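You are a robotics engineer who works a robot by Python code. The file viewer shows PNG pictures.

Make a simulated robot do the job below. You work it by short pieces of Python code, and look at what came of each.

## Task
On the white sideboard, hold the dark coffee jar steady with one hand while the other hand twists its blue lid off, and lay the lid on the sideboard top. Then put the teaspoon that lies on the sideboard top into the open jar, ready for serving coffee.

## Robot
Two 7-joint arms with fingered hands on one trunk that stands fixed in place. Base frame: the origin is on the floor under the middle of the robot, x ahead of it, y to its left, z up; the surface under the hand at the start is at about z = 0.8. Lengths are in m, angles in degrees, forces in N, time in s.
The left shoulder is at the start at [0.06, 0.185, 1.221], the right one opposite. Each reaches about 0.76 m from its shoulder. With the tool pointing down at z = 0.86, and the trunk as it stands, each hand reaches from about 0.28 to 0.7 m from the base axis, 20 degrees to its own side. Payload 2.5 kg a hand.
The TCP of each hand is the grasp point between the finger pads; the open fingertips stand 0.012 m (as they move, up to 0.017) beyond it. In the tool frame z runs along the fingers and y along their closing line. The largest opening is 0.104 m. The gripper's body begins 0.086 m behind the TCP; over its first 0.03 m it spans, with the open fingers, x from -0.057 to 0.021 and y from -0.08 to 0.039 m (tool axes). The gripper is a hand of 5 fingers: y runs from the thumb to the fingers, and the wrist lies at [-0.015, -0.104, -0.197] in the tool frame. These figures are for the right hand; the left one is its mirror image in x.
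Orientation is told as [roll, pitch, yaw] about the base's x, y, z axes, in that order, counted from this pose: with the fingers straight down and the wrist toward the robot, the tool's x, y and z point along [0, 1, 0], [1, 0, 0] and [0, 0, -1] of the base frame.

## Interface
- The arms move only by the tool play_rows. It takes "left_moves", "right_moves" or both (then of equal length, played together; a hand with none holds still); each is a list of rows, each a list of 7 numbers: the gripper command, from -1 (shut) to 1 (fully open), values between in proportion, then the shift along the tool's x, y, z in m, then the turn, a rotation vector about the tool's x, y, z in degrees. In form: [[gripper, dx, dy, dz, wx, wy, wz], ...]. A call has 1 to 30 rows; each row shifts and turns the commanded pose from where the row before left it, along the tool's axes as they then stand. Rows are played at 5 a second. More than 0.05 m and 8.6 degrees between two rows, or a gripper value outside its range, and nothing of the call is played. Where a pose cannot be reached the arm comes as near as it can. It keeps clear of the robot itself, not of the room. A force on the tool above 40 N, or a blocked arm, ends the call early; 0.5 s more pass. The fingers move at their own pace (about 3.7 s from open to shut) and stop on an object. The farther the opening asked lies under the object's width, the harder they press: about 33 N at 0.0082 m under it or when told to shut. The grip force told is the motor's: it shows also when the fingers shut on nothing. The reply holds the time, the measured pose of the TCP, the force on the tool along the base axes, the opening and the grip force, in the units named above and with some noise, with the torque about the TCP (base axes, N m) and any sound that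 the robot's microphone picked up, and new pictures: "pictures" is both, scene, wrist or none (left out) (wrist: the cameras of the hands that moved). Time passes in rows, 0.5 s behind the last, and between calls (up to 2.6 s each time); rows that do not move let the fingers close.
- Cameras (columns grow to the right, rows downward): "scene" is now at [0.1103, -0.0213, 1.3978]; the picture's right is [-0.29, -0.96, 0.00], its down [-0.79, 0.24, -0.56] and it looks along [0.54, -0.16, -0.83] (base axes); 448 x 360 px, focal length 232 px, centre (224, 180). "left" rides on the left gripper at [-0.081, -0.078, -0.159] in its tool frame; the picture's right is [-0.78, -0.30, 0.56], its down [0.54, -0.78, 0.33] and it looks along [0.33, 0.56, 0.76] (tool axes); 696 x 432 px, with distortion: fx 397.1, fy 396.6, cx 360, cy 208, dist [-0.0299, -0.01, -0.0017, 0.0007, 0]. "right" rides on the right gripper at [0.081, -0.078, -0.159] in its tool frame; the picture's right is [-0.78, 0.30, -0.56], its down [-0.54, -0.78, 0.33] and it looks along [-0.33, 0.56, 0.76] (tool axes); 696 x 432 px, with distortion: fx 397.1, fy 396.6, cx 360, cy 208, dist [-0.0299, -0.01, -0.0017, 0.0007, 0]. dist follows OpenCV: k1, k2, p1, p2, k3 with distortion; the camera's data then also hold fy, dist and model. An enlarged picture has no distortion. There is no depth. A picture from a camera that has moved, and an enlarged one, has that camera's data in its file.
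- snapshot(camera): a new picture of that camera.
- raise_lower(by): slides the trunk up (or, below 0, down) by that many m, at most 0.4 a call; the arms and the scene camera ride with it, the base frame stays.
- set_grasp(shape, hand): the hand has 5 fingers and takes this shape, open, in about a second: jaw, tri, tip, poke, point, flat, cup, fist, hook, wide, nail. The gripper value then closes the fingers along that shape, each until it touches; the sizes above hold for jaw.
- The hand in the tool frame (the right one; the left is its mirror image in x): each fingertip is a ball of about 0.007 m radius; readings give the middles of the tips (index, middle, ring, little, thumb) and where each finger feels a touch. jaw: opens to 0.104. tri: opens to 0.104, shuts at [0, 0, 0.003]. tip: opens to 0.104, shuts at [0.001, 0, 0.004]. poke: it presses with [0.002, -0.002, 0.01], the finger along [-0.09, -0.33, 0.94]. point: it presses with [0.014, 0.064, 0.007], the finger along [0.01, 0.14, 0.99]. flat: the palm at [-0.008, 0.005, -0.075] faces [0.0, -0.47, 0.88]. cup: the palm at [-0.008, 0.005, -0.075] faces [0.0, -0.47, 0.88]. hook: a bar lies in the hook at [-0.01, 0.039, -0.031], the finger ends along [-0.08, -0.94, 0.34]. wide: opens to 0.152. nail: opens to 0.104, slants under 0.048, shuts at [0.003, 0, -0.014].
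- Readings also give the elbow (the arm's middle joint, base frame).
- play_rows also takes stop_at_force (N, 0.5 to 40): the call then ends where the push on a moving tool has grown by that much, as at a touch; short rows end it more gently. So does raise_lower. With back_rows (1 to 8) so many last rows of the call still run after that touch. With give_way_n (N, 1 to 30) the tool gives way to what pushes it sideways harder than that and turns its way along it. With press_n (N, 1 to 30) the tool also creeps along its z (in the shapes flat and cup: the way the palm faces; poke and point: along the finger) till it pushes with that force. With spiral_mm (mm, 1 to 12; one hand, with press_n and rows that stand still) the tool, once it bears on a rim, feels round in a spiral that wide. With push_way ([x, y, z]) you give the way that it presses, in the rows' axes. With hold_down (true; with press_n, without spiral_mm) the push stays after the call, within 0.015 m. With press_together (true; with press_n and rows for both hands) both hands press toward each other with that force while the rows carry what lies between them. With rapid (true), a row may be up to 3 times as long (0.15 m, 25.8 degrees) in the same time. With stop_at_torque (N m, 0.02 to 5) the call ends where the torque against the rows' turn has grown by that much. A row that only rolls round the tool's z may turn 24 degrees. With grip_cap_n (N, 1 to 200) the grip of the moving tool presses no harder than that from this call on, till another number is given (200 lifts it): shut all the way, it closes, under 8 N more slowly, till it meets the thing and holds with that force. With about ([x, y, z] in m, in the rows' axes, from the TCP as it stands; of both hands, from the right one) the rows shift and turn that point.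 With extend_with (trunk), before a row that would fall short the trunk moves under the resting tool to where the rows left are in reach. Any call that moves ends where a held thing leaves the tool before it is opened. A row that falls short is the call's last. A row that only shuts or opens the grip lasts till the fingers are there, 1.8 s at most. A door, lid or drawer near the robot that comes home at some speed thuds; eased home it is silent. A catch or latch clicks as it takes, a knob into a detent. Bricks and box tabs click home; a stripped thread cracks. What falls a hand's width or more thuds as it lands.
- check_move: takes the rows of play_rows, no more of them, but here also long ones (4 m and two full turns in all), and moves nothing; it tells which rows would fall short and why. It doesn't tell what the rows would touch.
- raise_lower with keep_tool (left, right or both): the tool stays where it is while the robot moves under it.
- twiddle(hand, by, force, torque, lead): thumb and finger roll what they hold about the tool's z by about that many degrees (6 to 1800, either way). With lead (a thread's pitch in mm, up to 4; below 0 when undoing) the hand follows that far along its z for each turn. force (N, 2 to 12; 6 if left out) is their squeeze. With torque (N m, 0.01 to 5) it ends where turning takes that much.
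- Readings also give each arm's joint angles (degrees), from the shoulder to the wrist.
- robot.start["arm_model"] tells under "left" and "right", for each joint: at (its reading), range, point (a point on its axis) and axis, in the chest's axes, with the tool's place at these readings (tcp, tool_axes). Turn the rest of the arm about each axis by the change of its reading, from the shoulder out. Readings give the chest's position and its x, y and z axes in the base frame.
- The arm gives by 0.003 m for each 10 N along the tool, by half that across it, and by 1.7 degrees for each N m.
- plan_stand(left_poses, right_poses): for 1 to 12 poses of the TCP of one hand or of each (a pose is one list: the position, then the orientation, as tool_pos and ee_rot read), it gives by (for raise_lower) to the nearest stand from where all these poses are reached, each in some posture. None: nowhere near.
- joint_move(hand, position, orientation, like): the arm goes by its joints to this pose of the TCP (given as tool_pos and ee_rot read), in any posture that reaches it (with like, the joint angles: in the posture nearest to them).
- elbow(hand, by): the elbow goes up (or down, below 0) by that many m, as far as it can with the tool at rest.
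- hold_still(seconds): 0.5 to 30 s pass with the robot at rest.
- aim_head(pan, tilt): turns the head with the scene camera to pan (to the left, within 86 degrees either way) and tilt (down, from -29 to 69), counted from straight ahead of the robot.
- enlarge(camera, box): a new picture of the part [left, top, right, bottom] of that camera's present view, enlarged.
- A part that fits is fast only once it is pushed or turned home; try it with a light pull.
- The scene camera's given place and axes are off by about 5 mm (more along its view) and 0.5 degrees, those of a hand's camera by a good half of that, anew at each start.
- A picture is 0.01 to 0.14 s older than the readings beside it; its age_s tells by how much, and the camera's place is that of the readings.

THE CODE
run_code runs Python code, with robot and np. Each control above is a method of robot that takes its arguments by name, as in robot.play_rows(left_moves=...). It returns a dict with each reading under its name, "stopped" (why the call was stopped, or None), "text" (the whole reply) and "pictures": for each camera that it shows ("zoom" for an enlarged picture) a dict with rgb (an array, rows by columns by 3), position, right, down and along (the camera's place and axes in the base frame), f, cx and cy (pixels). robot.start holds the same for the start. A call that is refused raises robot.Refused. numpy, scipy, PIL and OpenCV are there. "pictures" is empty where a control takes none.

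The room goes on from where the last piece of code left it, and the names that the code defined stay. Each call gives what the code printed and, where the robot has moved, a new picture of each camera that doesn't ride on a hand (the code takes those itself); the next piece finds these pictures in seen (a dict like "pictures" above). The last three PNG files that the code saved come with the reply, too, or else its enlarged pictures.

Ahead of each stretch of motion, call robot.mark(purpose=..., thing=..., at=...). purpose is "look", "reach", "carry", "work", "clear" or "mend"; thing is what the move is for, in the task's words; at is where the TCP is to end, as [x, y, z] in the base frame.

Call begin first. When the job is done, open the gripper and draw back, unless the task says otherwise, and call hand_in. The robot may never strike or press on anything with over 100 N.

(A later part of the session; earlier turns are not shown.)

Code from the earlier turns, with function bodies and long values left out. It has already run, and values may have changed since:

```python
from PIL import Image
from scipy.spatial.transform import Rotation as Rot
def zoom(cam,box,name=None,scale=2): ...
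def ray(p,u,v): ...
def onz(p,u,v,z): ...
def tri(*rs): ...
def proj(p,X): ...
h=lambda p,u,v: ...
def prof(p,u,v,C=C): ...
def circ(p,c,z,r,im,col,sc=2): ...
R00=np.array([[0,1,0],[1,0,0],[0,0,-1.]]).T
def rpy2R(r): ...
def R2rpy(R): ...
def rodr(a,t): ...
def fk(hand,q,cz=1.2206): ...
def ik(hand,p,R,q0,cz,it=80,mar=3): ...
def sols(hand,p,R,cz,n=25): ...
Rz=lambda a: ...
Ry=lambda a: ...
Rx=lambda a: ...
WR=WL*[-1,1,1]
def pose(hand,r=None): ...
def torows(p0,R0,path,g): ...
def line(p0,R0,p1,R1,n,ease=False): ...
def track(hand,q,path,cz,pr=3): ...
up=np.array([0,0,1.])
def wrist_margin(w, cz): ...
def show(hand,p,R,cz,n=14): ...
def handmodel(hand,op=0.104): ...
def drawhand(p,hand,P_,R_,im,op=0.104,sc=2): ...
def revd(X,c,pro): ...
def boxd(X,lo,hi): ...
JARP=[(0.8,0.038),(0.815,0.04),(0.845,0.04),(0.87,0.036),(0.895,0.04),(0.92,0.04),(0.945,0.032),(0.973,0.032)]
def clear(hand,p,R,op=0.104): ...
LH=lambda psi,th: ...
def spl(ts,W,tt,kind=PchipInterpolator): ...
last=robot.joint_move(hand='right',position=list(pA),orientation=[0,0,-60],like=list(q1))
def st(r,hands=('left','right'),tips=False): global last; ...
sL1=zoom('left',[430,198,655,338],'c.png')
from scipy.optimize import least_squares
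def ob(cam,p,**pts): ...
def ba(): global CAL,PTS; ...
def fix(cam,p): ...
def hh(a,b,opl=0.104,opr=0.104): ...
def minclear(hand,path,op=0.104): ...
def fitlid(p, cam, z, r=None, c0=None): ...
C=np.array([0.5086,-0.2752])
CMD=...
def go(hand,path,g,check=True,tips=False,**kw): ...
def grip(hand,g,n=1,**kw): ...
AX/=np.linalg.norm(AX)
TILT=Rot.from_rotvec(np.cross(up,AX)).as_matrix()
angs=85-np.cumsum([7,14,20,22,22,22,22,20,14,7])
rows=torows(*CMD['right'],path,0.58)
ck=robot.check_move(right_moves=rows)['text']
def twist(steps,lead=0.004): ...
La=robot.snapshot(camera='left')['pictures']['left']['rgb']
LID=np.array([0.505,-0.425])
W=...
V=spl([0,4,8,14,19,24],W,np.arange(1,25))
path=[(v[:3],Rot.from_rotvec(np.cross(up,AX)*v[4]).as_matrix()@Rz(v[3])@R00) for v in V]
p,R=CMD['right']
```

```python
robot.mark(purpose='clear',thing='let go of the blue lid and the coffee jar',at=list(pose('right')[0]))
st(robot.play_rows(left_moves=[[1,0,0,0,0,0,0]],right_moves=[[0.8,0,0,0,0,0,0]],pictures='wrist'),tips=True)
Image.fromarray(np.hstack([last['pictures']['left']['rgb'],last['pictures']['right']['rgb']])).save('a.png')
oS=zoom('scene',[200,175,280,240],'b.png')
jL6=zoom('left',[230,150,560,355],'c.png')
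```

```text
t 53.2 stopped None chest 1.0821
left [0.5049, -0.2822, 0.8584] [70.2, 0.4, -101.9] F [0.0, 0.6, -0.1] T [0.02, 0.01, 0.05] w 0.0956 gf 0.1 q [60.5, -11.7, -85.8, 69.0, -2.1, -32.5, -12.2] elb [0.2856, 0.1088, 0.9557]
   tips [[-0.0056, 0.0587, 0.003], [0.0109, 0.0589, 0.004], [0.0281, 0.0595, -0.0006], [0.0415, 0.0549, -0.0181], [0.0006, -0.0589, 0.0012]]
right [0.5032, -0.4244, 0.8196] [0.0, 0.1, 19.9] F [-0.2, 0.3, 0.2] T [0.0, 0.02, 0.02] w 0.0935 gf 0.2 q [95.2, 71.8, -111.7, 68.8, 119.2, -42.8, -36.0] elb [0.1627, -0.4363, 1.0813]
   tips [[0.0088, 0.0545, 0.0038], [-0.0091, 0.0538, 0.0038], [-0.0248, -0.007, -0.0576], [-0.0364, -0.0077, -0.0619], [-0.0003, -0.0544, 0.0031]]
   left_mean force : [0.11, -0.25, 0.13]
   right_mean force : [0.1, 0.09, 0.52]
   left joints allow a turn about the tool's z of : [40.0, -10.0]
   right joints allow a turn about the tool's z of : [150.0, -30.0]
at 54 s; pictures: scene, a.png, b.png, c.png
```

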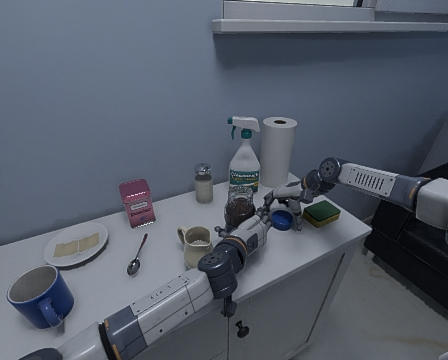

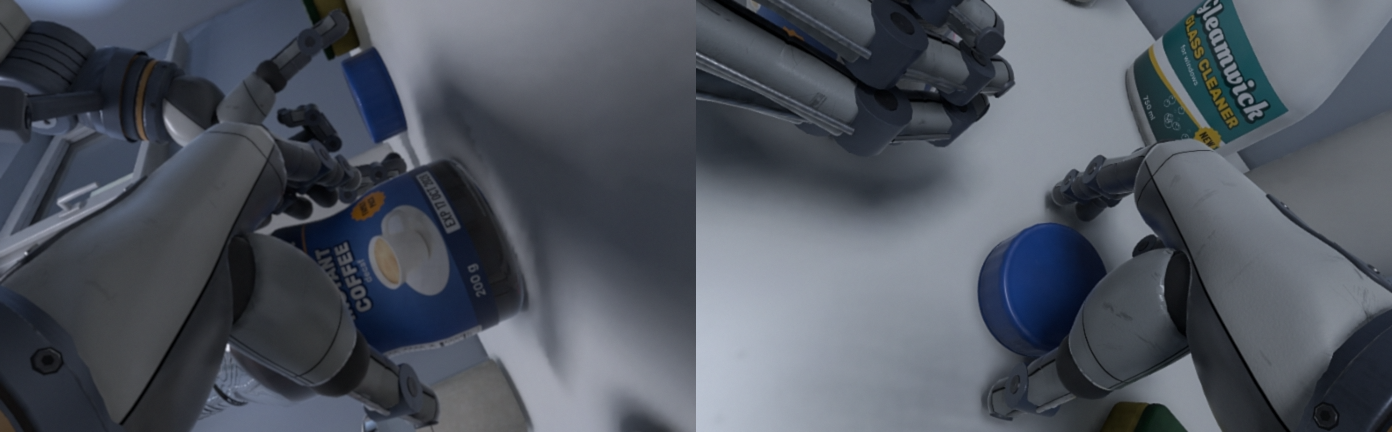

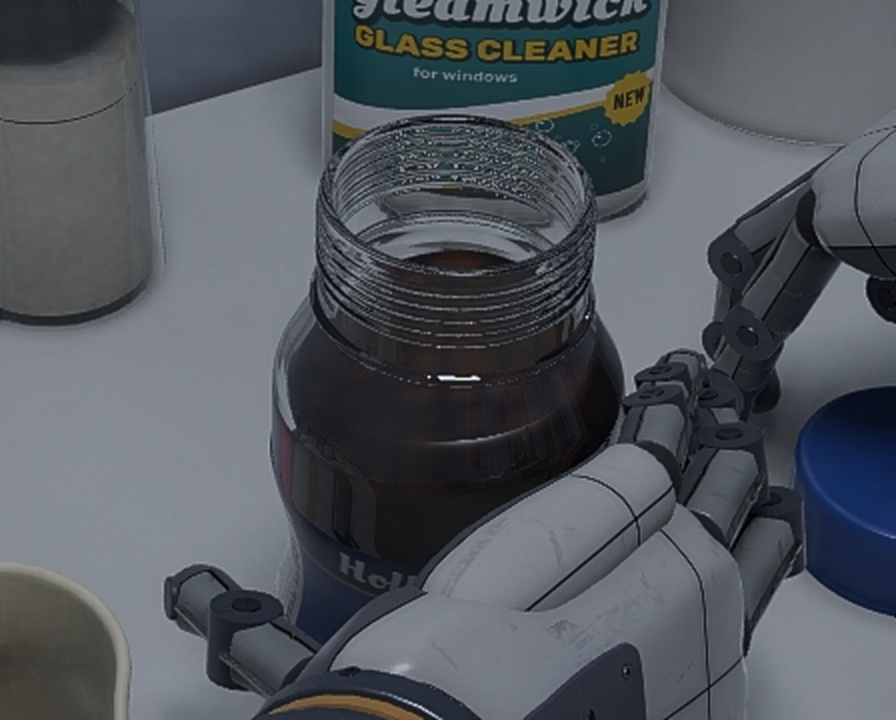

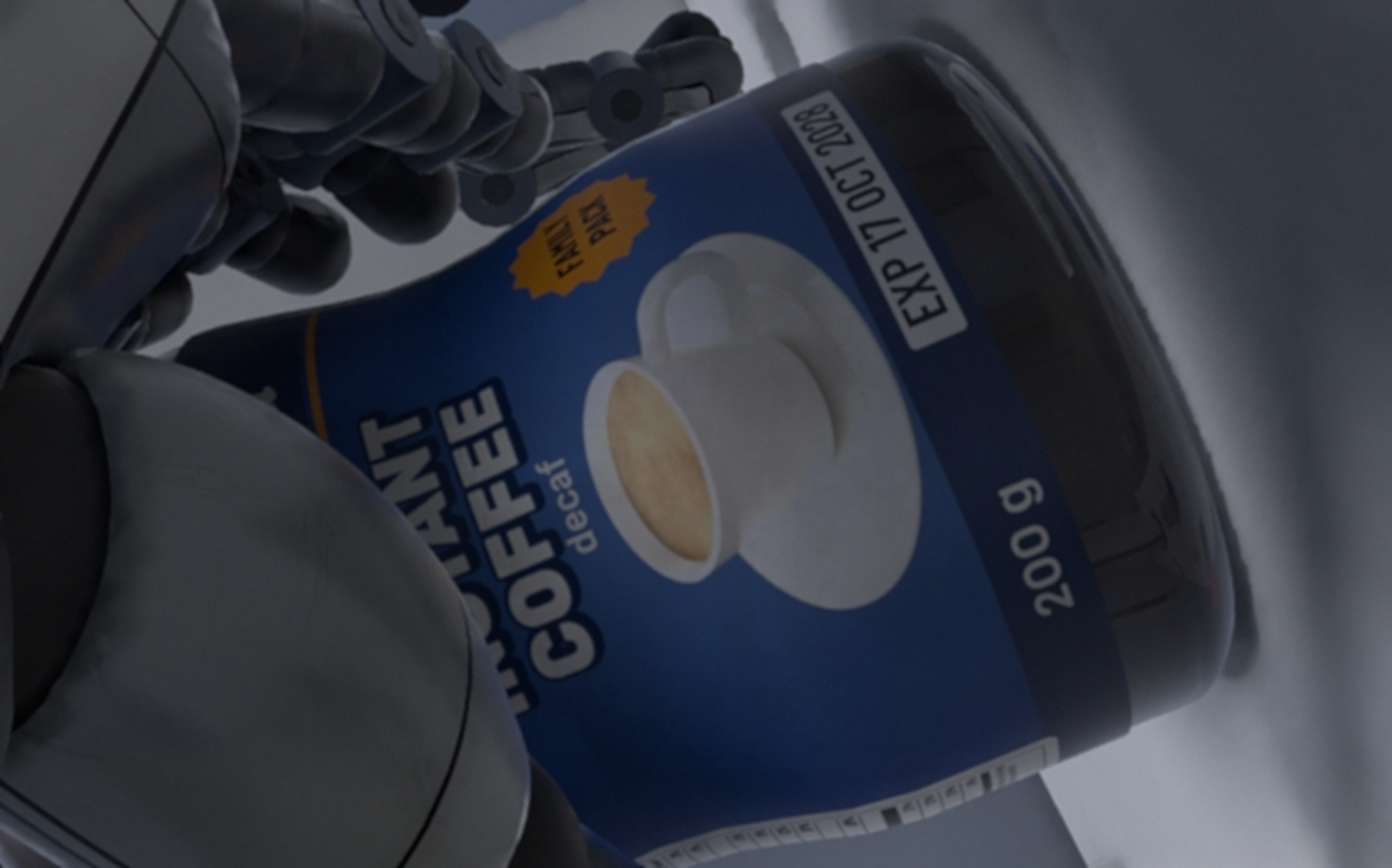

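```python
f=fix('scene',oS)
for z in(0.96,0.963,0.966):
    X=np.array([onz(f,(u+.5)/2-.5,(v+.5)/2-.5,z) for u,v in[(317,192),(597,197),(457,115),(457,277)]]);print(z,X.mean(0),np.linalg.norm(X[0]-X[1]),np.linalg.norm(X[2]-X[3]))
f=fix('left',jL6)
for k,q in(('fam',(582,235)),('cup',(660,467))):
    o,d=h(f,*q);v=PTS[k]-o;print(k,'shift',d*(v@d)-v)
C=np.array([0.507,-0.279])
print([prof(f,*q,C=C) for q in [(190,338),(315,310),(440,270),(600,155),(820,62)]]);print([prof(f,*q,C=C) for q in [(800,845),(1040,772),(1130,730)]])
pl,Rl=CMD['left'];CMD['right']=(np.array([0.5042,-0.4244,0.8198]),Rz(20)@R00);pr,Rr=CMD['right']
W=[[*pl,-12,20],[0.469,-0.281,0.889,-20,20.5],[0.443,-0.275,0.925,-24,22],[0.425,-0.245,0.96,-26,25],[0.425,-0.12,1.0,-26,28],[0.44,0.11,1.02,-25,30],[0.442,0.14,1.02,-25,30]]
V=spl([0,6,10,13,18,25,27],W,np.arange(1,28));pathL=[(v[:3],LH(v[3],v[4])) for v in V]
V=spl([0,6,20,27],[[*pr,20],[*pr[:2],0.87,20],[0.508,-0.405,1.0,27],[0.515,-0.36,1.03,35]],np.arange(1,28));pathR=[(v[:3],Rz(v[3])@R00) for v in V]
print(minclear('left',pathL),minclear('right',pathR),min(hh(a,b) for a,b in zip(pathL,pathR)))
rl=torows(pl,Rl,pathL,1);rr=torows(pr,Rr,pathR,0.8);print(np.linalg.norm(np.array(rl)[:,1:4],axis=1).max())
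print(robot.check_move(left_moves=rl,right_moves=rr)['text'])
sd=PTS['tip'][:2]-PTS['end'][:2];sd/=np.linalg.norm(sd);syaw=np.degrees(np.arctan2(sd[1],sd[0]))-90;print(sd,syaw)
for s in(0.025,0.035):
  for tl in(8,12,16):
    g=np.r_[PTS['end'][:2]+s*sd,0.797];Rs=Rz(syaw)@R00@Ry(-tl);print(s,tl,clear('right',g,Rs,0.03),np.linalg.norm(g+Rs@WR-[0.06,-0.185,1.081]))
g=np.r_[PTS['end'][:2]+0.028*sd,0.797];Rs=Rz(syaw)@R00@Ry(-12)
pR=pathR[2::3]+[(np.array([0.57,-0.12,1.02]),Rs),(g+0.08*up,Rs),(g,Rs)];pL=pathL[2::3]+[pathL[-1]]*3
print(robot.check_move(left_moves=torows(pl,Rl,pL,1),right_moves=torows(pr,Rr,pR,0.8))['text'])
```

```text
0.96 [ 0.5092 -0.2823  0.96  ] 0.060591158261431806 0.05977770475179093
0.963 [ 0.5057 -0.2801  0.963 ] 0.06003593198880411 0.05922993254957678
0.966 [ 0.5022 -0.2779  0.966 ] 0.05948070571617647 0.05868216034736259
fam shift [ 0.0003  0.0002 -0.0005]
cup shift [ 0.0003  0.0005 -0.    ]
[(0.8892, 0.0424), (0.8745, 0.0395), (0.8593, 0.0378), (0.8369, 0.0425), (0.8097, 0.042)]
[(0.8469, 0.0373), (0.8204, 0.0396), (0.81, 0.0392)]
{'jug': 0.022, 'jar': 0.008, 'top': 0.022, 'tin': 0.2, 'spray': 0.168, 'wall': 0.267, 'sill': 0.406} {'jug': 0.188, 'jar': 0.057, 'top': 0.013, 'tin': 0.266, 'spray': 0.075, 'wall': 0.195, 'sill': 0.223} 0.053
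0.03775480119023246
every row is in reach
left fingertips at the last pose, as now bent (base frame): [[0.416, 0.086, 1.015], [0.424, 0.081, 1.029], [0.428, 0.078, 1.046], [0.423, 0.086, 1.067], [0.467, 0.192, 1.022]]
right fingertips at the last pose, as now bent (base frame): [[0.556, -0.322, 1.026], [0.566, -0.337, 1.026], [0.525, -0.385, 1.086], [0.531, -0.394, 1.093], [0.471, -0.392, 1.028]]
[-0.8992  0.4375] 64.05622925196133
0.025 8 {'jug': 0.037, 'jar': 0.084, 'top': -0.008, 'tin': 0.001, 'spray': 0.197, 'wall': 0.108, 'sill': 0.329} 0.516510520357284
0.025 12 {'jug': 0.034, 'jar': 0.086, 'top': -0.008, 'tin': 0.005, 'spray': 0.208, 'wall': 0.112, 'sill': 0.339} 0.5052564497488856
0.025 16 {'jug': 0.03, 'jar': 0.088, 'top': -0.008, 'tin': 0.008, 'spray': 0.219, 'wall': 0.115, 'sill': 0.349} 0.49441015841373953
0.035 8 {'jug': 0.034, 'jar': 0.085, 'top': -0.008, 'tin': 0.01, 'spray': 0.205, 'wall': 0.117, 'sill': 0.336} 0.5081276083555775
0.035 12 {'jug': 0.031, 'jar': 0.087, 'top': -0.008, 'tin': 0.014, 'spray': 0.216, 'wall': 0.121, 'sill': 0.345} 0.4969598524334703
0.035 16 {'jug': 0.029, 'jar': 0.09, 'top': -0.008, 'tin': 0.017, 'spray': 0.228, 'wall': 0.124, 'sill': 0.356} 0.48620810827472133
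every row is in reach
left fingertips at the last pose, as now bent (base frame): [[0.416, 0.086, 1.015], [0.424, 0.082, 1.029], [0.428, 0.079, 1.046], [0.423, 0.087, 1.067], [0.467, 0.192, 1.022]]
right fingertips at the last pose, as now bent (base frame): [[0.639, 0.004, 0.791], [0.655, -0.004, 0.795], [0.631, -0.06, 0.856], [0.639, -0.065, 0.865], [0.599, -0.098, 0.794]]
at 57 s; pictures: scene
```

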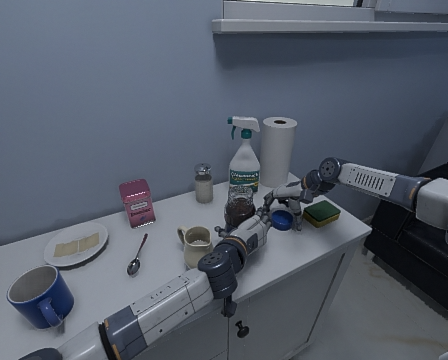

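```python
C=np.array([0.506,-0.281])
W[1][1]=-0.282;W[2][1]=-0.276
V=spl([0,6,10,13,18,25,27],W,np.arange(1,28));pathL=[(v[:3],LH(v[3],v[4])) for v in V]
rl=torows(pl,Rl,pathL,1);print(minclear('left',pathL))
robot.mark(purpose='clear',thing='coffee jar and blue lid',at=list(pathL[-1][0]))
st(robot.play_rows(left_moves=rl,right_moves=rr));assert last['stopped'] is None
CMD['left']=pathL[-1];CMD['right']=pathR[-1]
robot.mark(purpose='reach',thing='teaspoon',at=[0.619,-0.046,0.80])
st(robot.set_grasp(shape='nail',hand='right'),['right'],True)
R7=robot.snapshot(camera='right')['pictures']['right'];Image.fromarray(R7['rgb']).save('a.png')
def zoomat(cam,X,hw,name=None,pic=None):
    p=pic or robot.snapshot(camera=cam)['pictures'][cam];u,v=proj(p,X)[0];H,Wd=p['rgb'].shape[:2];hv=hw*H/Wd
    u=np.clip(u,hw,Wd-hw);v=np.clip(v,hv,H-hv);return zoom(cam,[int(u-hw),int(v-hv),int(u+hw),int(v+hv)],name)
oR7=zoomat('right',np.r_[C,0.94],130,'b.png',R7)
sS7=zoomat('scene',PTS['neck']+[0.015,-0.007,0],38,'c.png')
```

```text
{'jug': 0.022, 'jar': 0.009, 'top': 0.022, 'tin': 0.2, 'spray': 0.168, 'wall': 0.267, 'sill': 0.406}
t 62.6 stopped None chest 1.079
left [0.4411, 0.139, 1.0222] [60.3, 0.5, -115.0] F [-0.5, -0.3, -0.4] T [-0.01, 0.01, 0.04] w 0.0952 gf 0.1 q [91.2, 80.2, -79.0, 118.7, 133.2, -42.9, -111.8] elb [0.1278, 0.45, 1.0828]
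right [0.5163, -0.3606, 1.0302] [-0.2, 0.0, 34.8] F [0.0, -0.1, -0.7] T [0.01, 0.01, 0.02] w 0.0935 gf 0.0 q [117.9, 61.0, -101.1, 61.4, 115.9, -77.2, -34.0] elb [0.194, -0.4129, 1.146]
   left joints allow a turn about the tool's z of : [160.0, -30.0]
   right joints allow a turn about the tool's z of : [150.0, -30.0]
t 63.6 stopped None chest 1.079
right [0.5161, -0.3605, 1.0304] [-0.2, 0.1, 34.8] F [-0.4, 0.4, 0.7] T [0.0, 0.01, -0.05] w 0.1 gf 0.1 q [117.9, 61.0, -101.1, 61.5, 115.8, -77.2, -33.9] elb [0.194, -0.4129, 1.146]
   tips [[0.0012, 0.0544, 0.0037], [-0.0095, -0.0028, -0.0429], [-0.0248, -0.0067, -0.0545], [-0.0364, -0.0077, -0.0619], [0.0004, -0.06, 0.0014]]
at 65 s; pictures: scene, a.png, b.png, c.png
```

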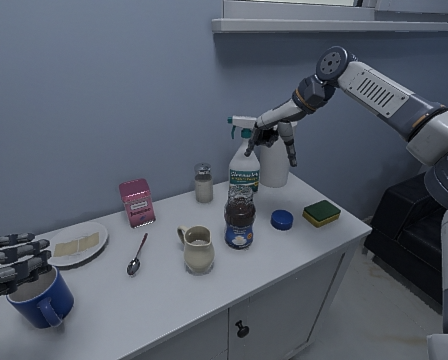

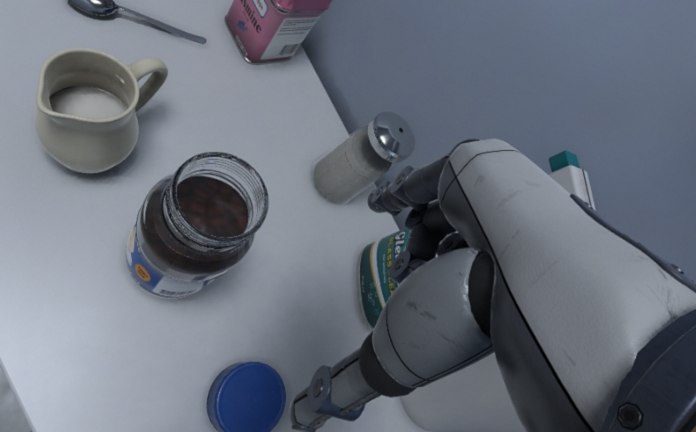

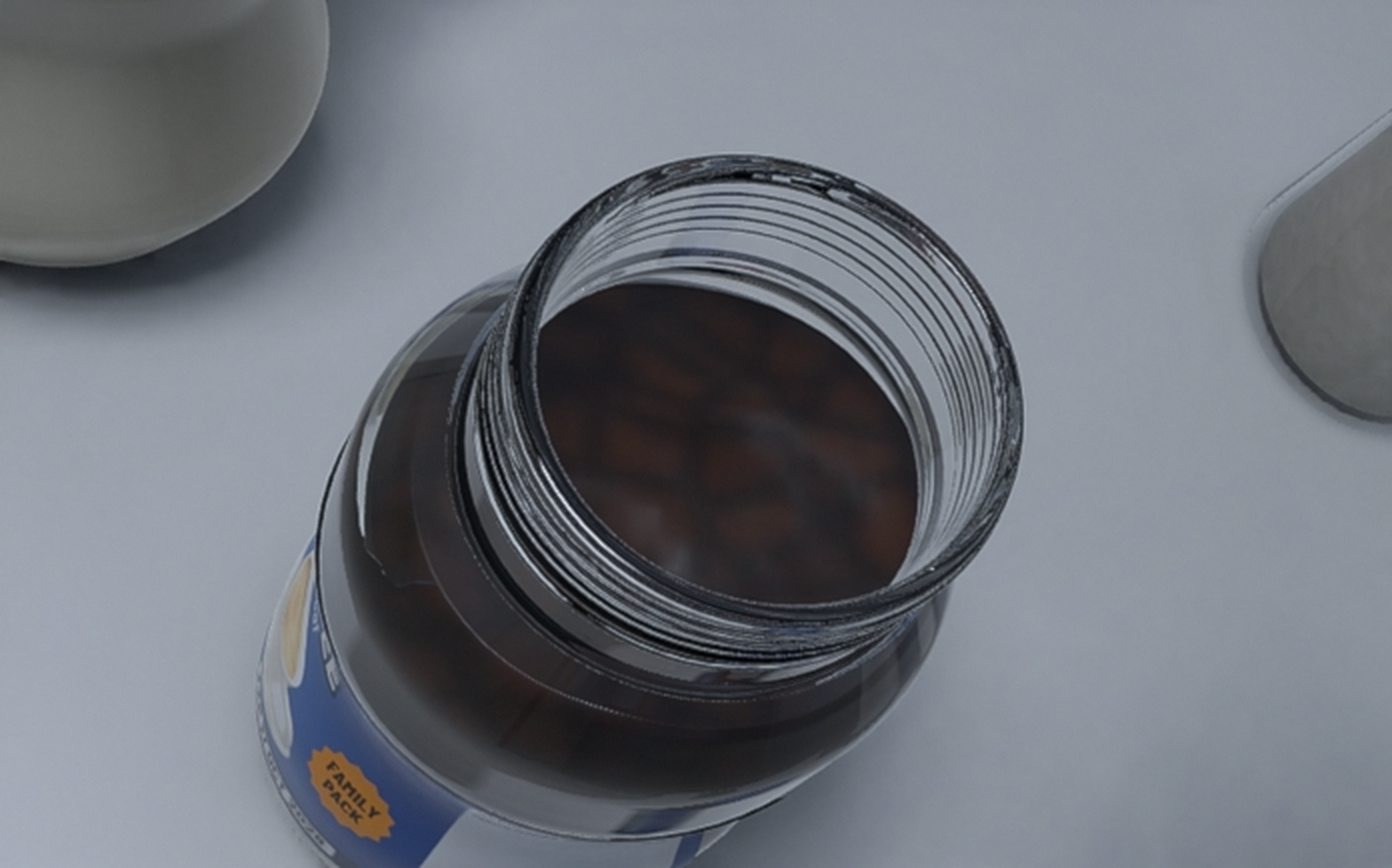

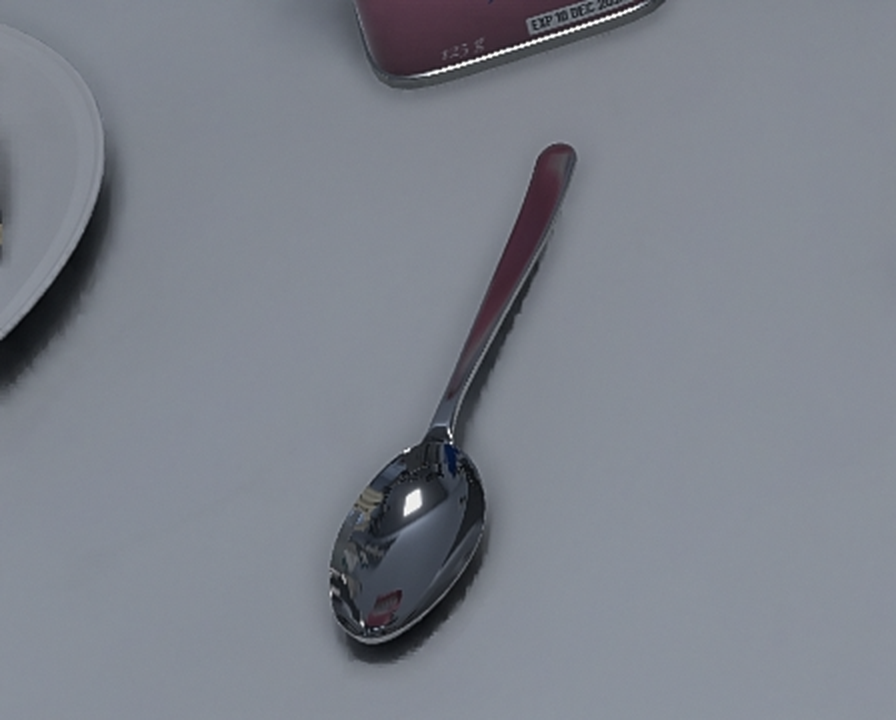

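```python
sR7=zoom('right',[60,0,220,100],'a.png')
f=fix('right',oR7)
X=np.array([onz(f,(u+.5)/2-.5,(v+.5)/2-.5,0.962)[:2] for u,v in[(735,153),(600,197),(535,258),(900,205),(990,310),(1023,420),(995,520),(950,578)]])
print(least_squares(lambda x:np.linalg.norm(X-x[:2],axis=1)-x[2],np.r_[C,0.03]).x)
X=np.array([onz(f,(u+.5)/2-.5,(v+.5)/2-.5,0.963)[:2] for u,v in[(538,360),(560,460),(620,540),(700,587),(780,603),(870,592)]])
print(least_squares(lambda x:np.linalg.norm(X-x[:2],axis=1)-x[2],np.r_[C,0.03]).x)
```

```text
[ 0.5058 -0.2825  0.0295]
[ 0.5049 -0.2831  0.026 ]
at 67 s; pictures: a.png
```

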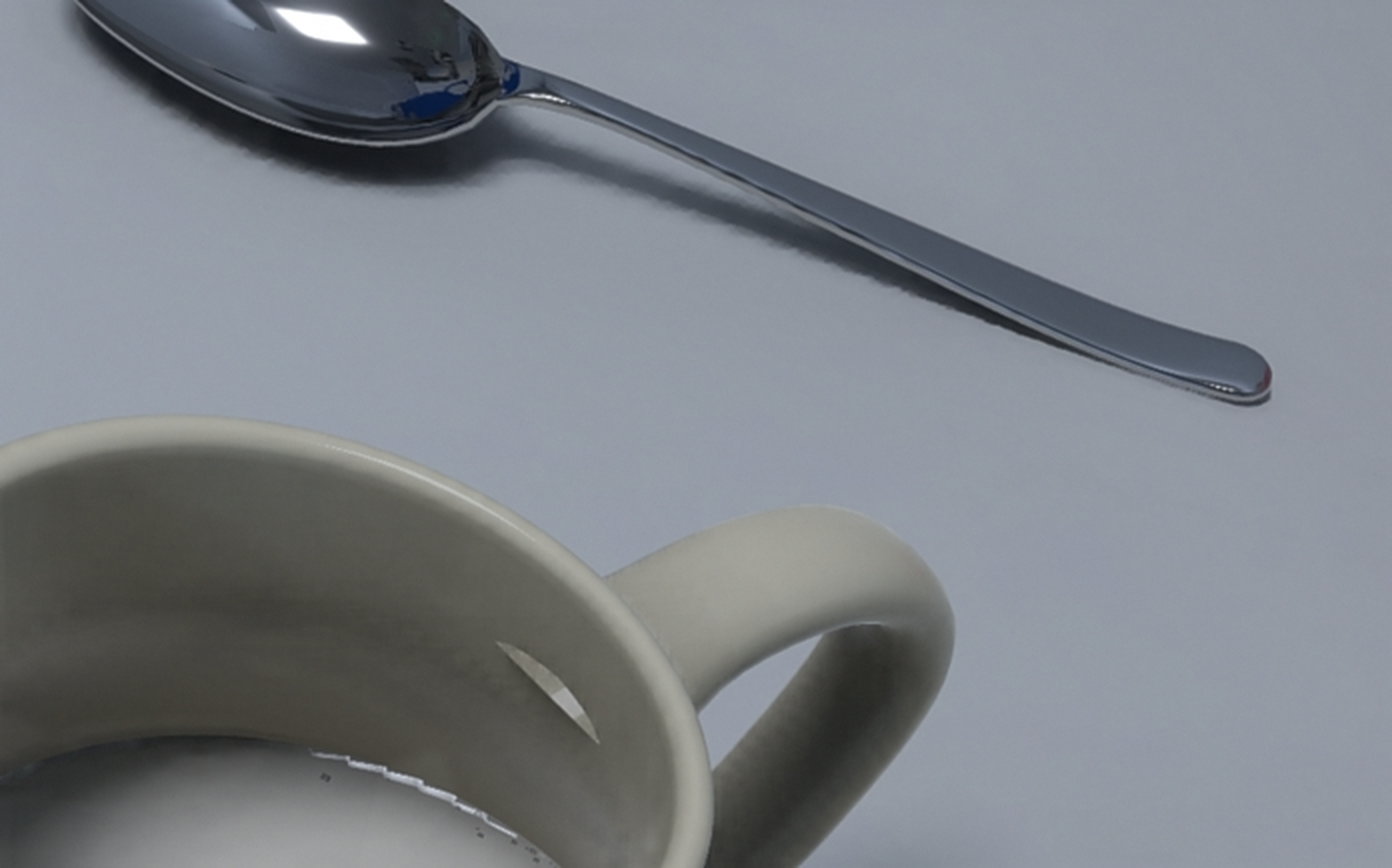

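```python
ob('right',sR7,end=(1270,383),neck=(528,80));ob('scene',sS7,end=(561,143),tip=(366,640),neck=(441,428))
ba()
E=PTS['end'];sd=PTS['tip'][:2]-E[:2];sd/=np.linalg.norm(sd);syaw=np.degrees(np.arctan2(sd[1],sd[0]))-90;nn=np.array([sd[1],-sd[0],0])
f=fix('right',sR7)
for q in[(1270,383),(1200,363),(1100,328),(1000,286),(900,239),(800,192),(700,145),(600,103),(550,85),(510,78)]:
    o,d=h(f,*q);X=o+d*((E-o)@nn)/(d@nn);print(round((X-E)[:2]@sd,4),round(X[2],4))
f=fix('left',sL1)
for v,a,b in[(80,618,669),(150,625,674),(220,633,677),(300,642,678),(400,652,679),(490,659,683)]:
    A=onz(f,a/2,v/2,0.806);B=onz(f,b/2,v/2,0.806);print('s',round(((A+B)/2-E)[:2]@sd,4),'w',round(np.linalg.norm(A-B),4),round(((A+B)/2-E)@nn,4))
print('tin base',[onz(fix('scene',sS7),u/2,v/2,0.8) for u,v in[(410,88),(640,22)]])
g=np.r_[E[:2]+0.036*sd,0.797];Rs=Rz(syaw)@R00@Ry(-10)
pr,Rr=CMD['right']
for psi in(-35,-20,-5):
    Ri=Rz(psi+90)@R00@Ry(-90)
    pR=[(np.array([0.57,-0.12,1.02]),Rs),(g+0.08*up,Rs),(g,Rs),(g+0.1*up,Rs),(np.array([0.55,-0.15,1.09]),Rz(psi+90)@R00@Ry(-60)),(np.r_[C,1.10],Ri),(np.r_[C,0.99],Ri)]
    print(psi,robot.check_move(right_moves=torows(pr,Rr,pR,-0.5))['text'])
```

```text
cost 26.70627090972272 37
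scene [-0.0028  0.0006  0.0048 -0.0008  0.0025  0.0016]
left [ 0.0009  0.0018 -0.0006 -0.0024 -0.0058  0.0069]
right [-0.0005  0.0002 -0.0011  0.0022  0.0003 -0.0029]
cup [ 0.4757 -0.2649  0.8423] [0.0011 0.0011 0.0014]
end [ 0.646  -0.0605  0.8007] [0.0013 0.0009 0.0021]
fam [ 0.47   -0.2924  0.8413] [0.0011 0.0011 0.0014]
lid [ 0.5051 -0.2825  0.9668] [0.0007 0.0007 0.0013]
neck [ 0.564  -0.0203  0.8112] [0.0011 0.0009 0.002 ]
spout [ 0.4489 -0.1701  0.8953] [0.0012 0.0009 0.0022]
tip [0.5199 0.0014 0.8105] [0.0012 0.0009 0.0024]
0.0001 0.8
0.0095 0.7995
0.0229 0.8001
0.0361 0.8019
0.0489 0.8046
0.0612 0.8071
0.073 0.8096
0.0843 0.8111
0.0897 0.8114
0.0939 0.8103
s 0.0074 w 0.0091 0.0004
s 0.0215 w 0.0086 0.0004
s 0.0352 w 0.0076 0.0005
s 0.0506 w 0.0062 0.0009
s 0.0693 w 0.0046 0.0014
s 0.0857 w 0.004 0.0018
tin base [array([ 0.6833, -0.0313,  0.8   ]), array([ 0.6808, -0.0872,  0.8   ])]
-35 every row is in reach
right fingertips at the last pose, as now bent (base frame): [[0.542, -0.24, 0.989], [0.467, -0.258, 0.999], [0.459, -0.256, 1.015], [0.452, -0.252, 1.026], [0.475, -0.331, 0.99]]
-20 every row is in reach
right fingertips at the last pose, as now bent (base frame): [[0.53, -0.232, 0.989], [0.462, -0.269, 0.999], [0.454, -0.269, 1.015], [0.447, -0.268, 1.027], [0.489, -0.338, 0.991]]
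-5 every row is in reach
right fingertips at the last pose, as now bent (base frame): [[0.516, -0.228, 0.989], [0.46, -0.281, 1.0], [0.452, -0.284, 1.016], [0.445, -0.284, 1.027], [0.504, -0.34, 0.991]]
at 69 s; pictures: scene
```

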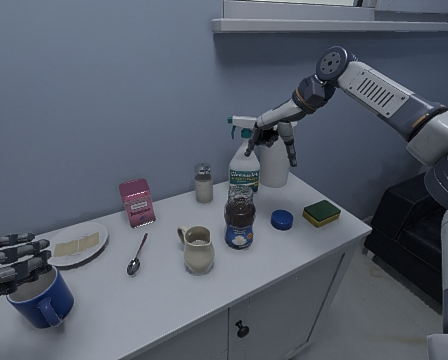

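```python
C=np.array([0.5055,-0.282])
g=np.r_[E[:2]+0.036*sd,0.828];Rs=Rz(syaw)@R00@Ry(-10)
V=spl([0,7,13,19,25,27],[[*pr,35,0],[0.55,-0.23,1.03,48,4],[0.585,-0.09,0.99,60,9],[g[0]-0.008,g[1]+0.002,0.90,syaw,10],[*g[:2],0.835,syaw,10],[*g,syaw,10]],np.arange(1,28))
path=[(v[:3],Rz(v[3])@R00@Ry(-v[4])) for v in V]
print(minclear('right',path[:14]),minclear('right',path[14:],0.025))
robot.mark(purpose='reach',thing='teaspoon',at=[g[0],g[1],0.80])
go('right',path,-0.6,tips=True,pictures='wrist')
R8=last['pictures']['right'];Image.fromarray(R8['rgb']).save('a.png')
sR8=zoom('right',[120,170,440,370],'b.png')
sS8=zoomat('scene',g,60,'c.png')
```

```text
{'jug': 0.079, 'jar': 0.045, 'top': 0.164, 'tin': 0.068, 'spray': 0.07, 'wall': 0.13, 'sill': 0.205} {'jug': 0.052, 'jar': 0.097, 'top': 0.014, 'tin': 0.014, 'spray': 0.211, 'wall': 0.121, 'sill': 0.245}
t 75.1 stopped None chest 1.0792
left [0.4413, 0.1388, 1.0222] [60.3, 0.5, -114.9] F [0.7, 0.2, 0.3] T [-0.01, 0.02, -0.03] w 0.0952 gf 0.2 q [91.1, 80.2, -79.2, 118.8, 133.0, -42.7, -111.8] elb [0.1248, 0.4505, 1.0861]
   tips [[-0.0056, 0.0587, 0.003], [0.0109, 0.0589, 0.004], [0.0281, 0.0595, -0.0006], [0.043, 0.0564, -0.0191], [0.0006, -0.0589, 0.0012]]
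right [0.6143, -0.0442, 0.8291] [-9.9, 0.3, 63.5] F [-0.6, 0.3, -0.1] T [0.0, 0.0, -0.02] w 0.0212 gf 0.1 q [87.7, 17.5, -99.9, 49.4, 111.5, -45.5, -42.9] elb [0.3246, -0.2479, 1.0673]
   tips [[0.0036, 0.0182, -0.0132], [-0.01, -0.004, -0.0468], [-0.0248, -0.0067, -0.0545], [-0.0364, -0.0077, -0.0619], [0.0019, -0.0177, -0.0152]]
   right joints allow a turn about the tool's z of : [10.0, -10.0]
at 76 s; pictures: scene, a.png, b.png, c.png
```

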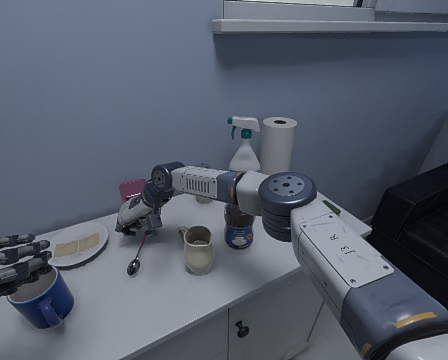

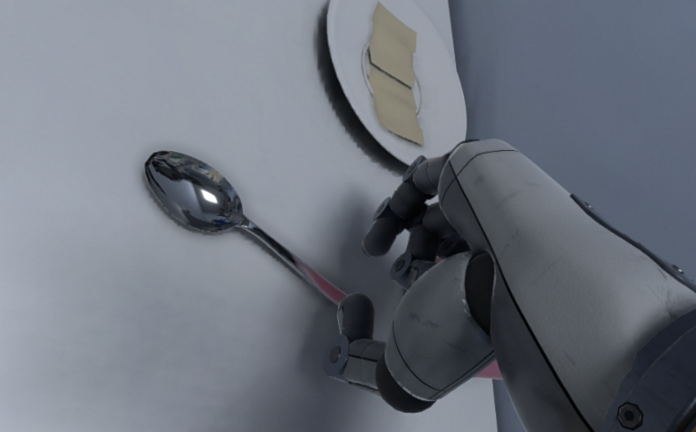

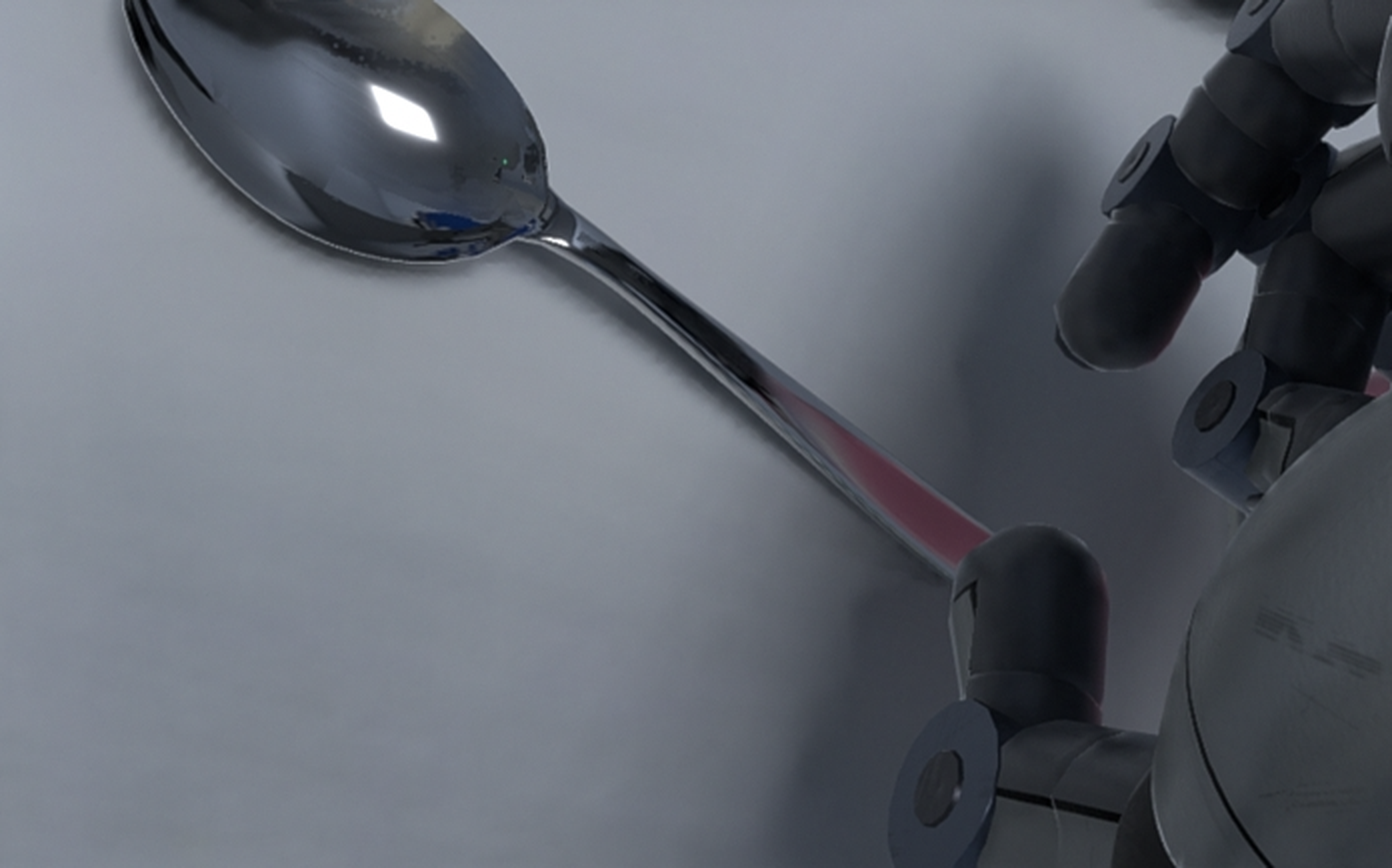

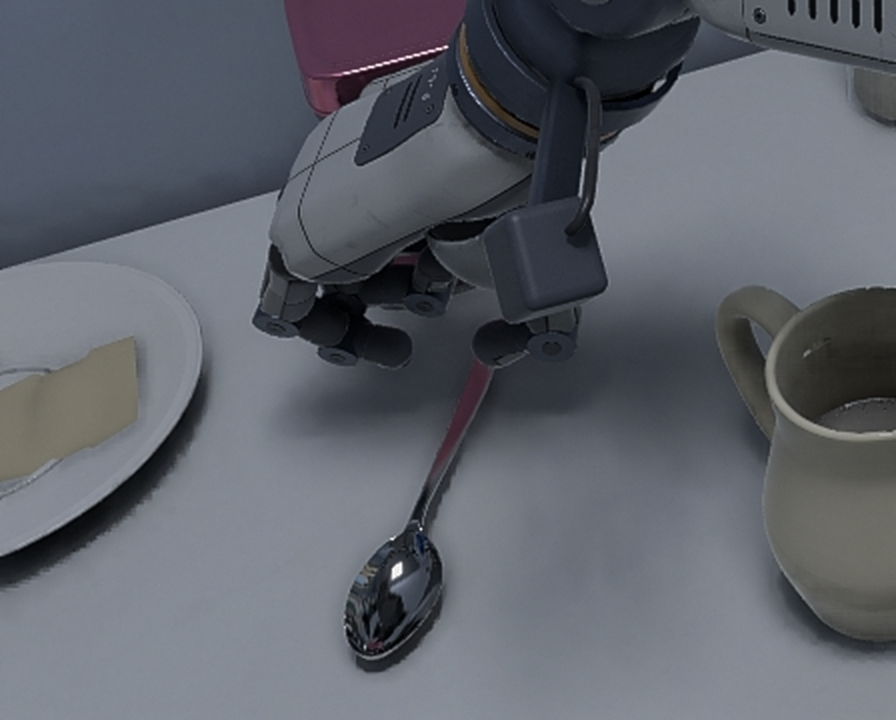

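```python
ob('right',sR8,neck=(574,224));ob('scene',sS8,neck=(418,521),tip=(365,657));ba()
f=fix('right',sR8);p,R=pose('right');T=np.array(last['right_fingertips'])
print('tips px',(proj(f,p+T[[0,4]]@R.T)+.5)*2-.5)
for q,z in[((574,224),0.8115),((700,332),0.811),((800,415),0.8085),((900,497),0.806),((965,548),0.8045)]:
    X=onz(f,q[0]/2,q[1]/2,z);print(X,'s',round((X-E)[:2]@sd,4),'lat',round((X-E)@nn,4))
mid=T[[0,4]].mean(0);M=p+R@mid;print(M,'s',(M-E)[:2]@sd,'lat',(M-E)@nn)
print('cmd',CMD['right'][0],R2rpy(CMD['right'][1]))
Rg=Rs@Rx(-2);print('tip heights',(T[[0,4]]@Rg.T)[:,2])
for s in(0.034,0.038):
    pg=np.r_[E[:2]+s*sd,0.807]-Rg@mid;print(pg,clear('right',pg,Rg,0.03))
```

```text
cost 29.885119851218636 40
scene [-0.0032  0.0004  0.0046 -0.0005  0.0026  0.0019]
left [ 0.0007  0.0022 -0.0007 -0.0013 -0.0059  0.007 ]
right [-0.0011 -0.0002 -0.002   0.0019  0.0017 -0.0026]
cup [ 0.4758 -0.2646  0.8426] [0.0011 0.0009 0.0013]
end [ 0.646  -0.0603  0.8014] [0.0013 0.0007 0.002 ]
fam [ 0.4702 -0.2921  0.8416] [0.001  0.001  0.0013]
lid [ 0.5055 -0.2823  0.9669] [0.0007 0.0005 0.0013]
neck [ 0.5639 -0.0205  0.8124] [0.001  0.0007 0.0019]
spout [ 0.4489 -0.1697  0.8959] [0.0012 0.0008 0.0021]
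tip [0.52   0.0017 0.811 ] [0.0011 0.0007 0.0023]
tips px [[1121.7504  283.3848]
 [1050.3939  576.1468]]
[ 0.565  -0.0202  0.8115] s 0.0905 lat 0.0005
[ 0.5811 -0.0299  0.811 ] s 0.0717 lat -0.0011
[ 0.5964 -0.0376  0.8085] s 0.0546 lat -0.0013
[ 0.6131 -0.046   0.806 ] s 0.0359 lat -0.0015
[ 0.6247 -0.0517  0.8045] s 0.023 lat -0.0015
[ 0.6098 -0.0416  0.8426] s 0.04080352863341874 lat 0.0009986535620386346
cmd [ 0.6137 -0.0446  0.828 ] [-10.       0.      63.8883]
tip heights [0.013 0.014]
[ 0.6203 -0.0476  0.7935] {'jug': 0.027, 'jar': 0.08, 'top': -0.009, 'tin': 0.007, 'spray': 0.201, 'wall': 0.114, 'sill': 0.339}
[ 0.6167 -0.0458  0.7935] {'jug': 0.026, 'jar': 0.081, 'top': -0.009, 'tin': 0.011, 'spray': 0.204, 'wall': 0.118, 'sill': 0.342}
at 76 s; pictures: none, as the robot has not moved
```

```python
pg=np.r_[E[:2]+0.039*sd,0.811]-0.0015*nn-Rg@mid
robot.mark(purpose='reach',thing='teaspoon',at=list(pg))
go('right',line(*CMD['right'],pg,Rg,7,True),-0.6)
assert last['stopped'] is None and np.linalg.norm(last['right_force'])<4
pw=list(map(float,Rg.T@-up))
st(robot.play_rows(right_moves=[[-0.6,0,0,0,0,0,0]]*5,press_n=3,push_way=pw),['right'],True)
sR9=zoom('right',[200,170,480,400],'a.png')
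sS9=zoomat('scene',pg,45,'b.png')
```

```text
t 78.3 stopped None chest 1.0818
left [0.4412, 0.1388, 1.0223] [60.3, 0.5, -114.9] F [0.2, -0.2, -0.6] T [-0.02, 0.02, 0.03] w 0.0952 gf 0.0 q [90.9, 80.2, -79.3, 118.9, 133.0, -42.5, -112.0] elb [0.1251, 0.4492, 1.0844]
right [0.6162, -0.047, 0.7987] [-9.8, -2.0, 64.0] F [0.5, 0.1, 0.1] T [-0.02, -0.02, -0.01] w 0.0212 gf 0.0 q [83.3, 17.6, -99.6, 47.2, 114.6, -41.2, -49.0] elb [0.323, -0.2476, 1.0494]
   right joints allow a turn about the tool's z of : [10.0, -10.0]
t 79.5 stopped None chest 1.0819
right [0.6174, -0.0472, 0.7943] [-9.8, -2.0, 64.0] F [-0.7, 0.4, 2.5] T [0.01, 0.04, 0.0] w 0.0212 gf 0.0 q [82.6, 17.3, -99.2, 46.4, 114.6, -41.1, -49.6] elb [0.3226, -0.2459, 1.0455]
   tips [[0.0029, 0.0178, -0.0134], [-0.01, -0.004, -0.0468], [-0.0248, -0.0067, -0.0545], [-0.0364, -0.0077, -0.0619], [0.0019, -0.0177, -0.0152]]
   left_mean force : [0.07, 0.37, -0.17]
   right_mean force : [0.02, -0.23, 0.88]
   right_touch : [[0.0062, 0.0124, -0.007], None, None, None, [0.0062, -0.0204, -0.0081]]
   right joints allow a turn about the tool's z of : [10.0, -10.0]
at 81 s; pictures: scene, a.png, b.png
```

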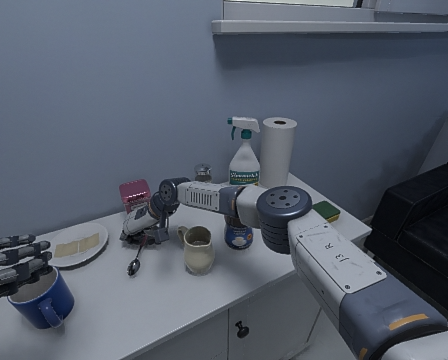

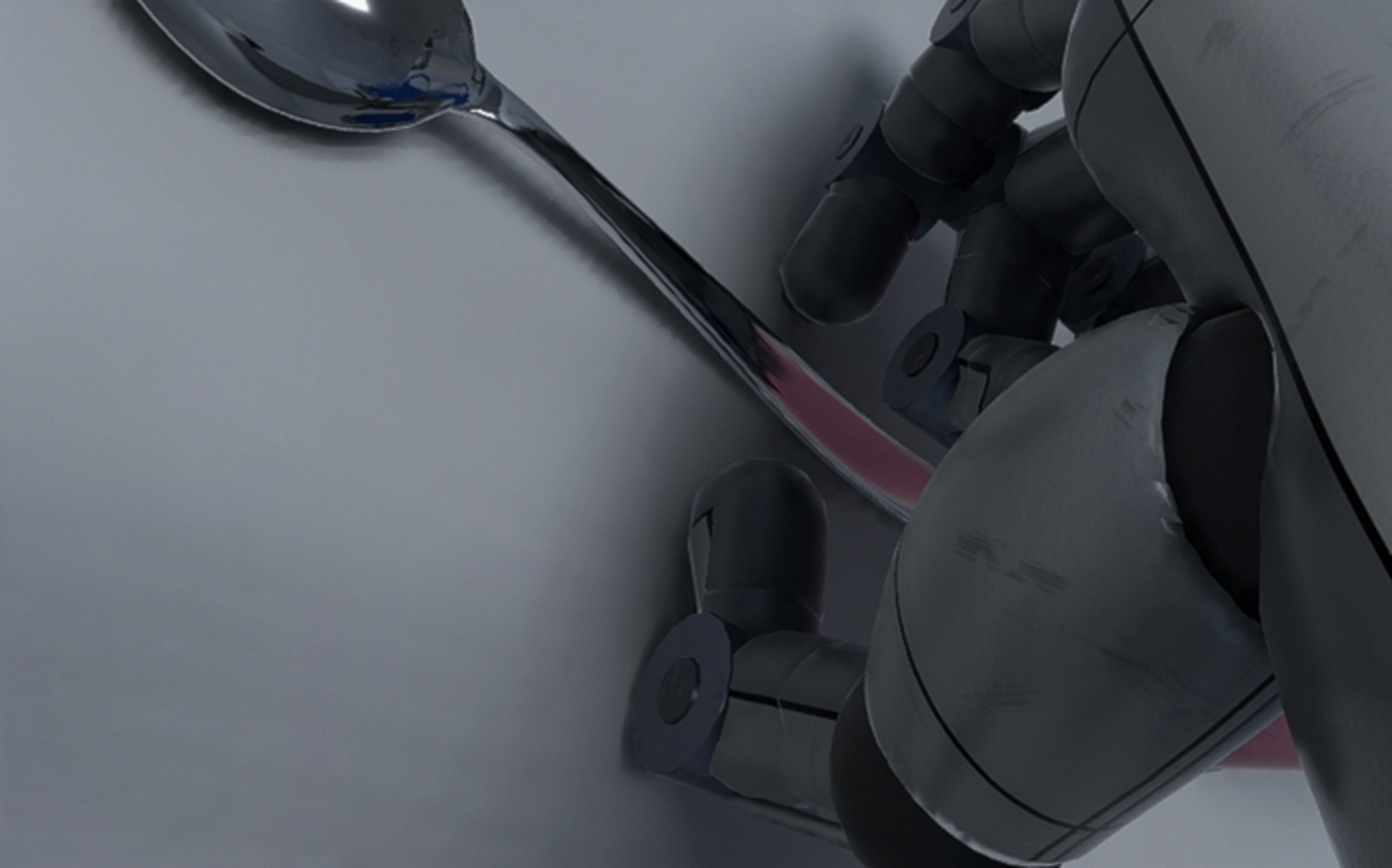

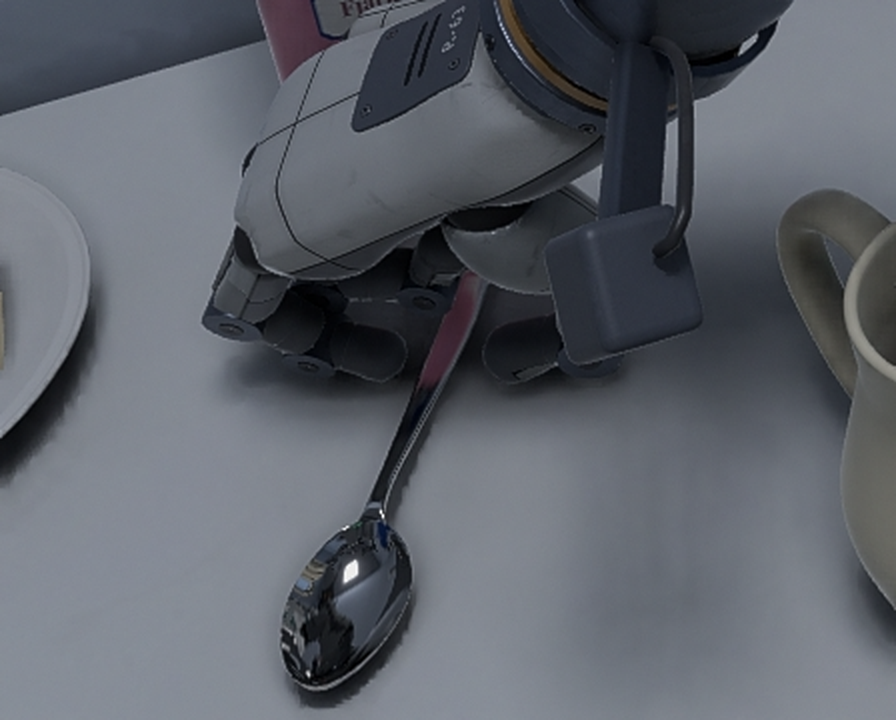

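```python
robot.mark(purpose='reach',thing='teaspoon',at=list(pose('right')[0]))
st(robot.play_rows(right_moves=[[-1,0,0,0,0,0,0]]*3,press_n=3,push_way=pw,grip_cap_n=8),['right'],True)
sR10=zoom('right',[200,170,480,400],'a.png')
sS10=zoomat('scene',pg,45,'b.png')
```

```text
t 82.5 stopped None chest 1.0818
right [0.6172, -0.0474, 0.7946] [-9.9, -2.0, 63.9] F [1.0, 1.1, 3.4] T [0.03, 0.01, -0.03] w 0.0036 gf 4.8 q [82.7, 17.4, -99.3, 46.6, 114.5, -41.1, -49.5] elb [0.3195, -0.2459, 1.0458]
   tips [[0.0037, 0.0072, -0.0139], [-0.0087, -0.0039, -0.0536], [-0.0253, -0.0069, -0.0609], [-0.0363, -0.0065, -0.0662], [0.0031, -0.0113, -0.0163]]
   left_mean force : [0.33, 0.04, -0.32]
   right_mean force : [0.82, 0.3, 2.55]
   right_touch : [[0.0046, 0.0038, -0.0104], None, None, None, [0.0026, -0.006, -0.0111]]
   right joints allow a turn about the tool's z of : [10.0, -10.0]
at 83 s; pictures: scene, a.png, b.png
```

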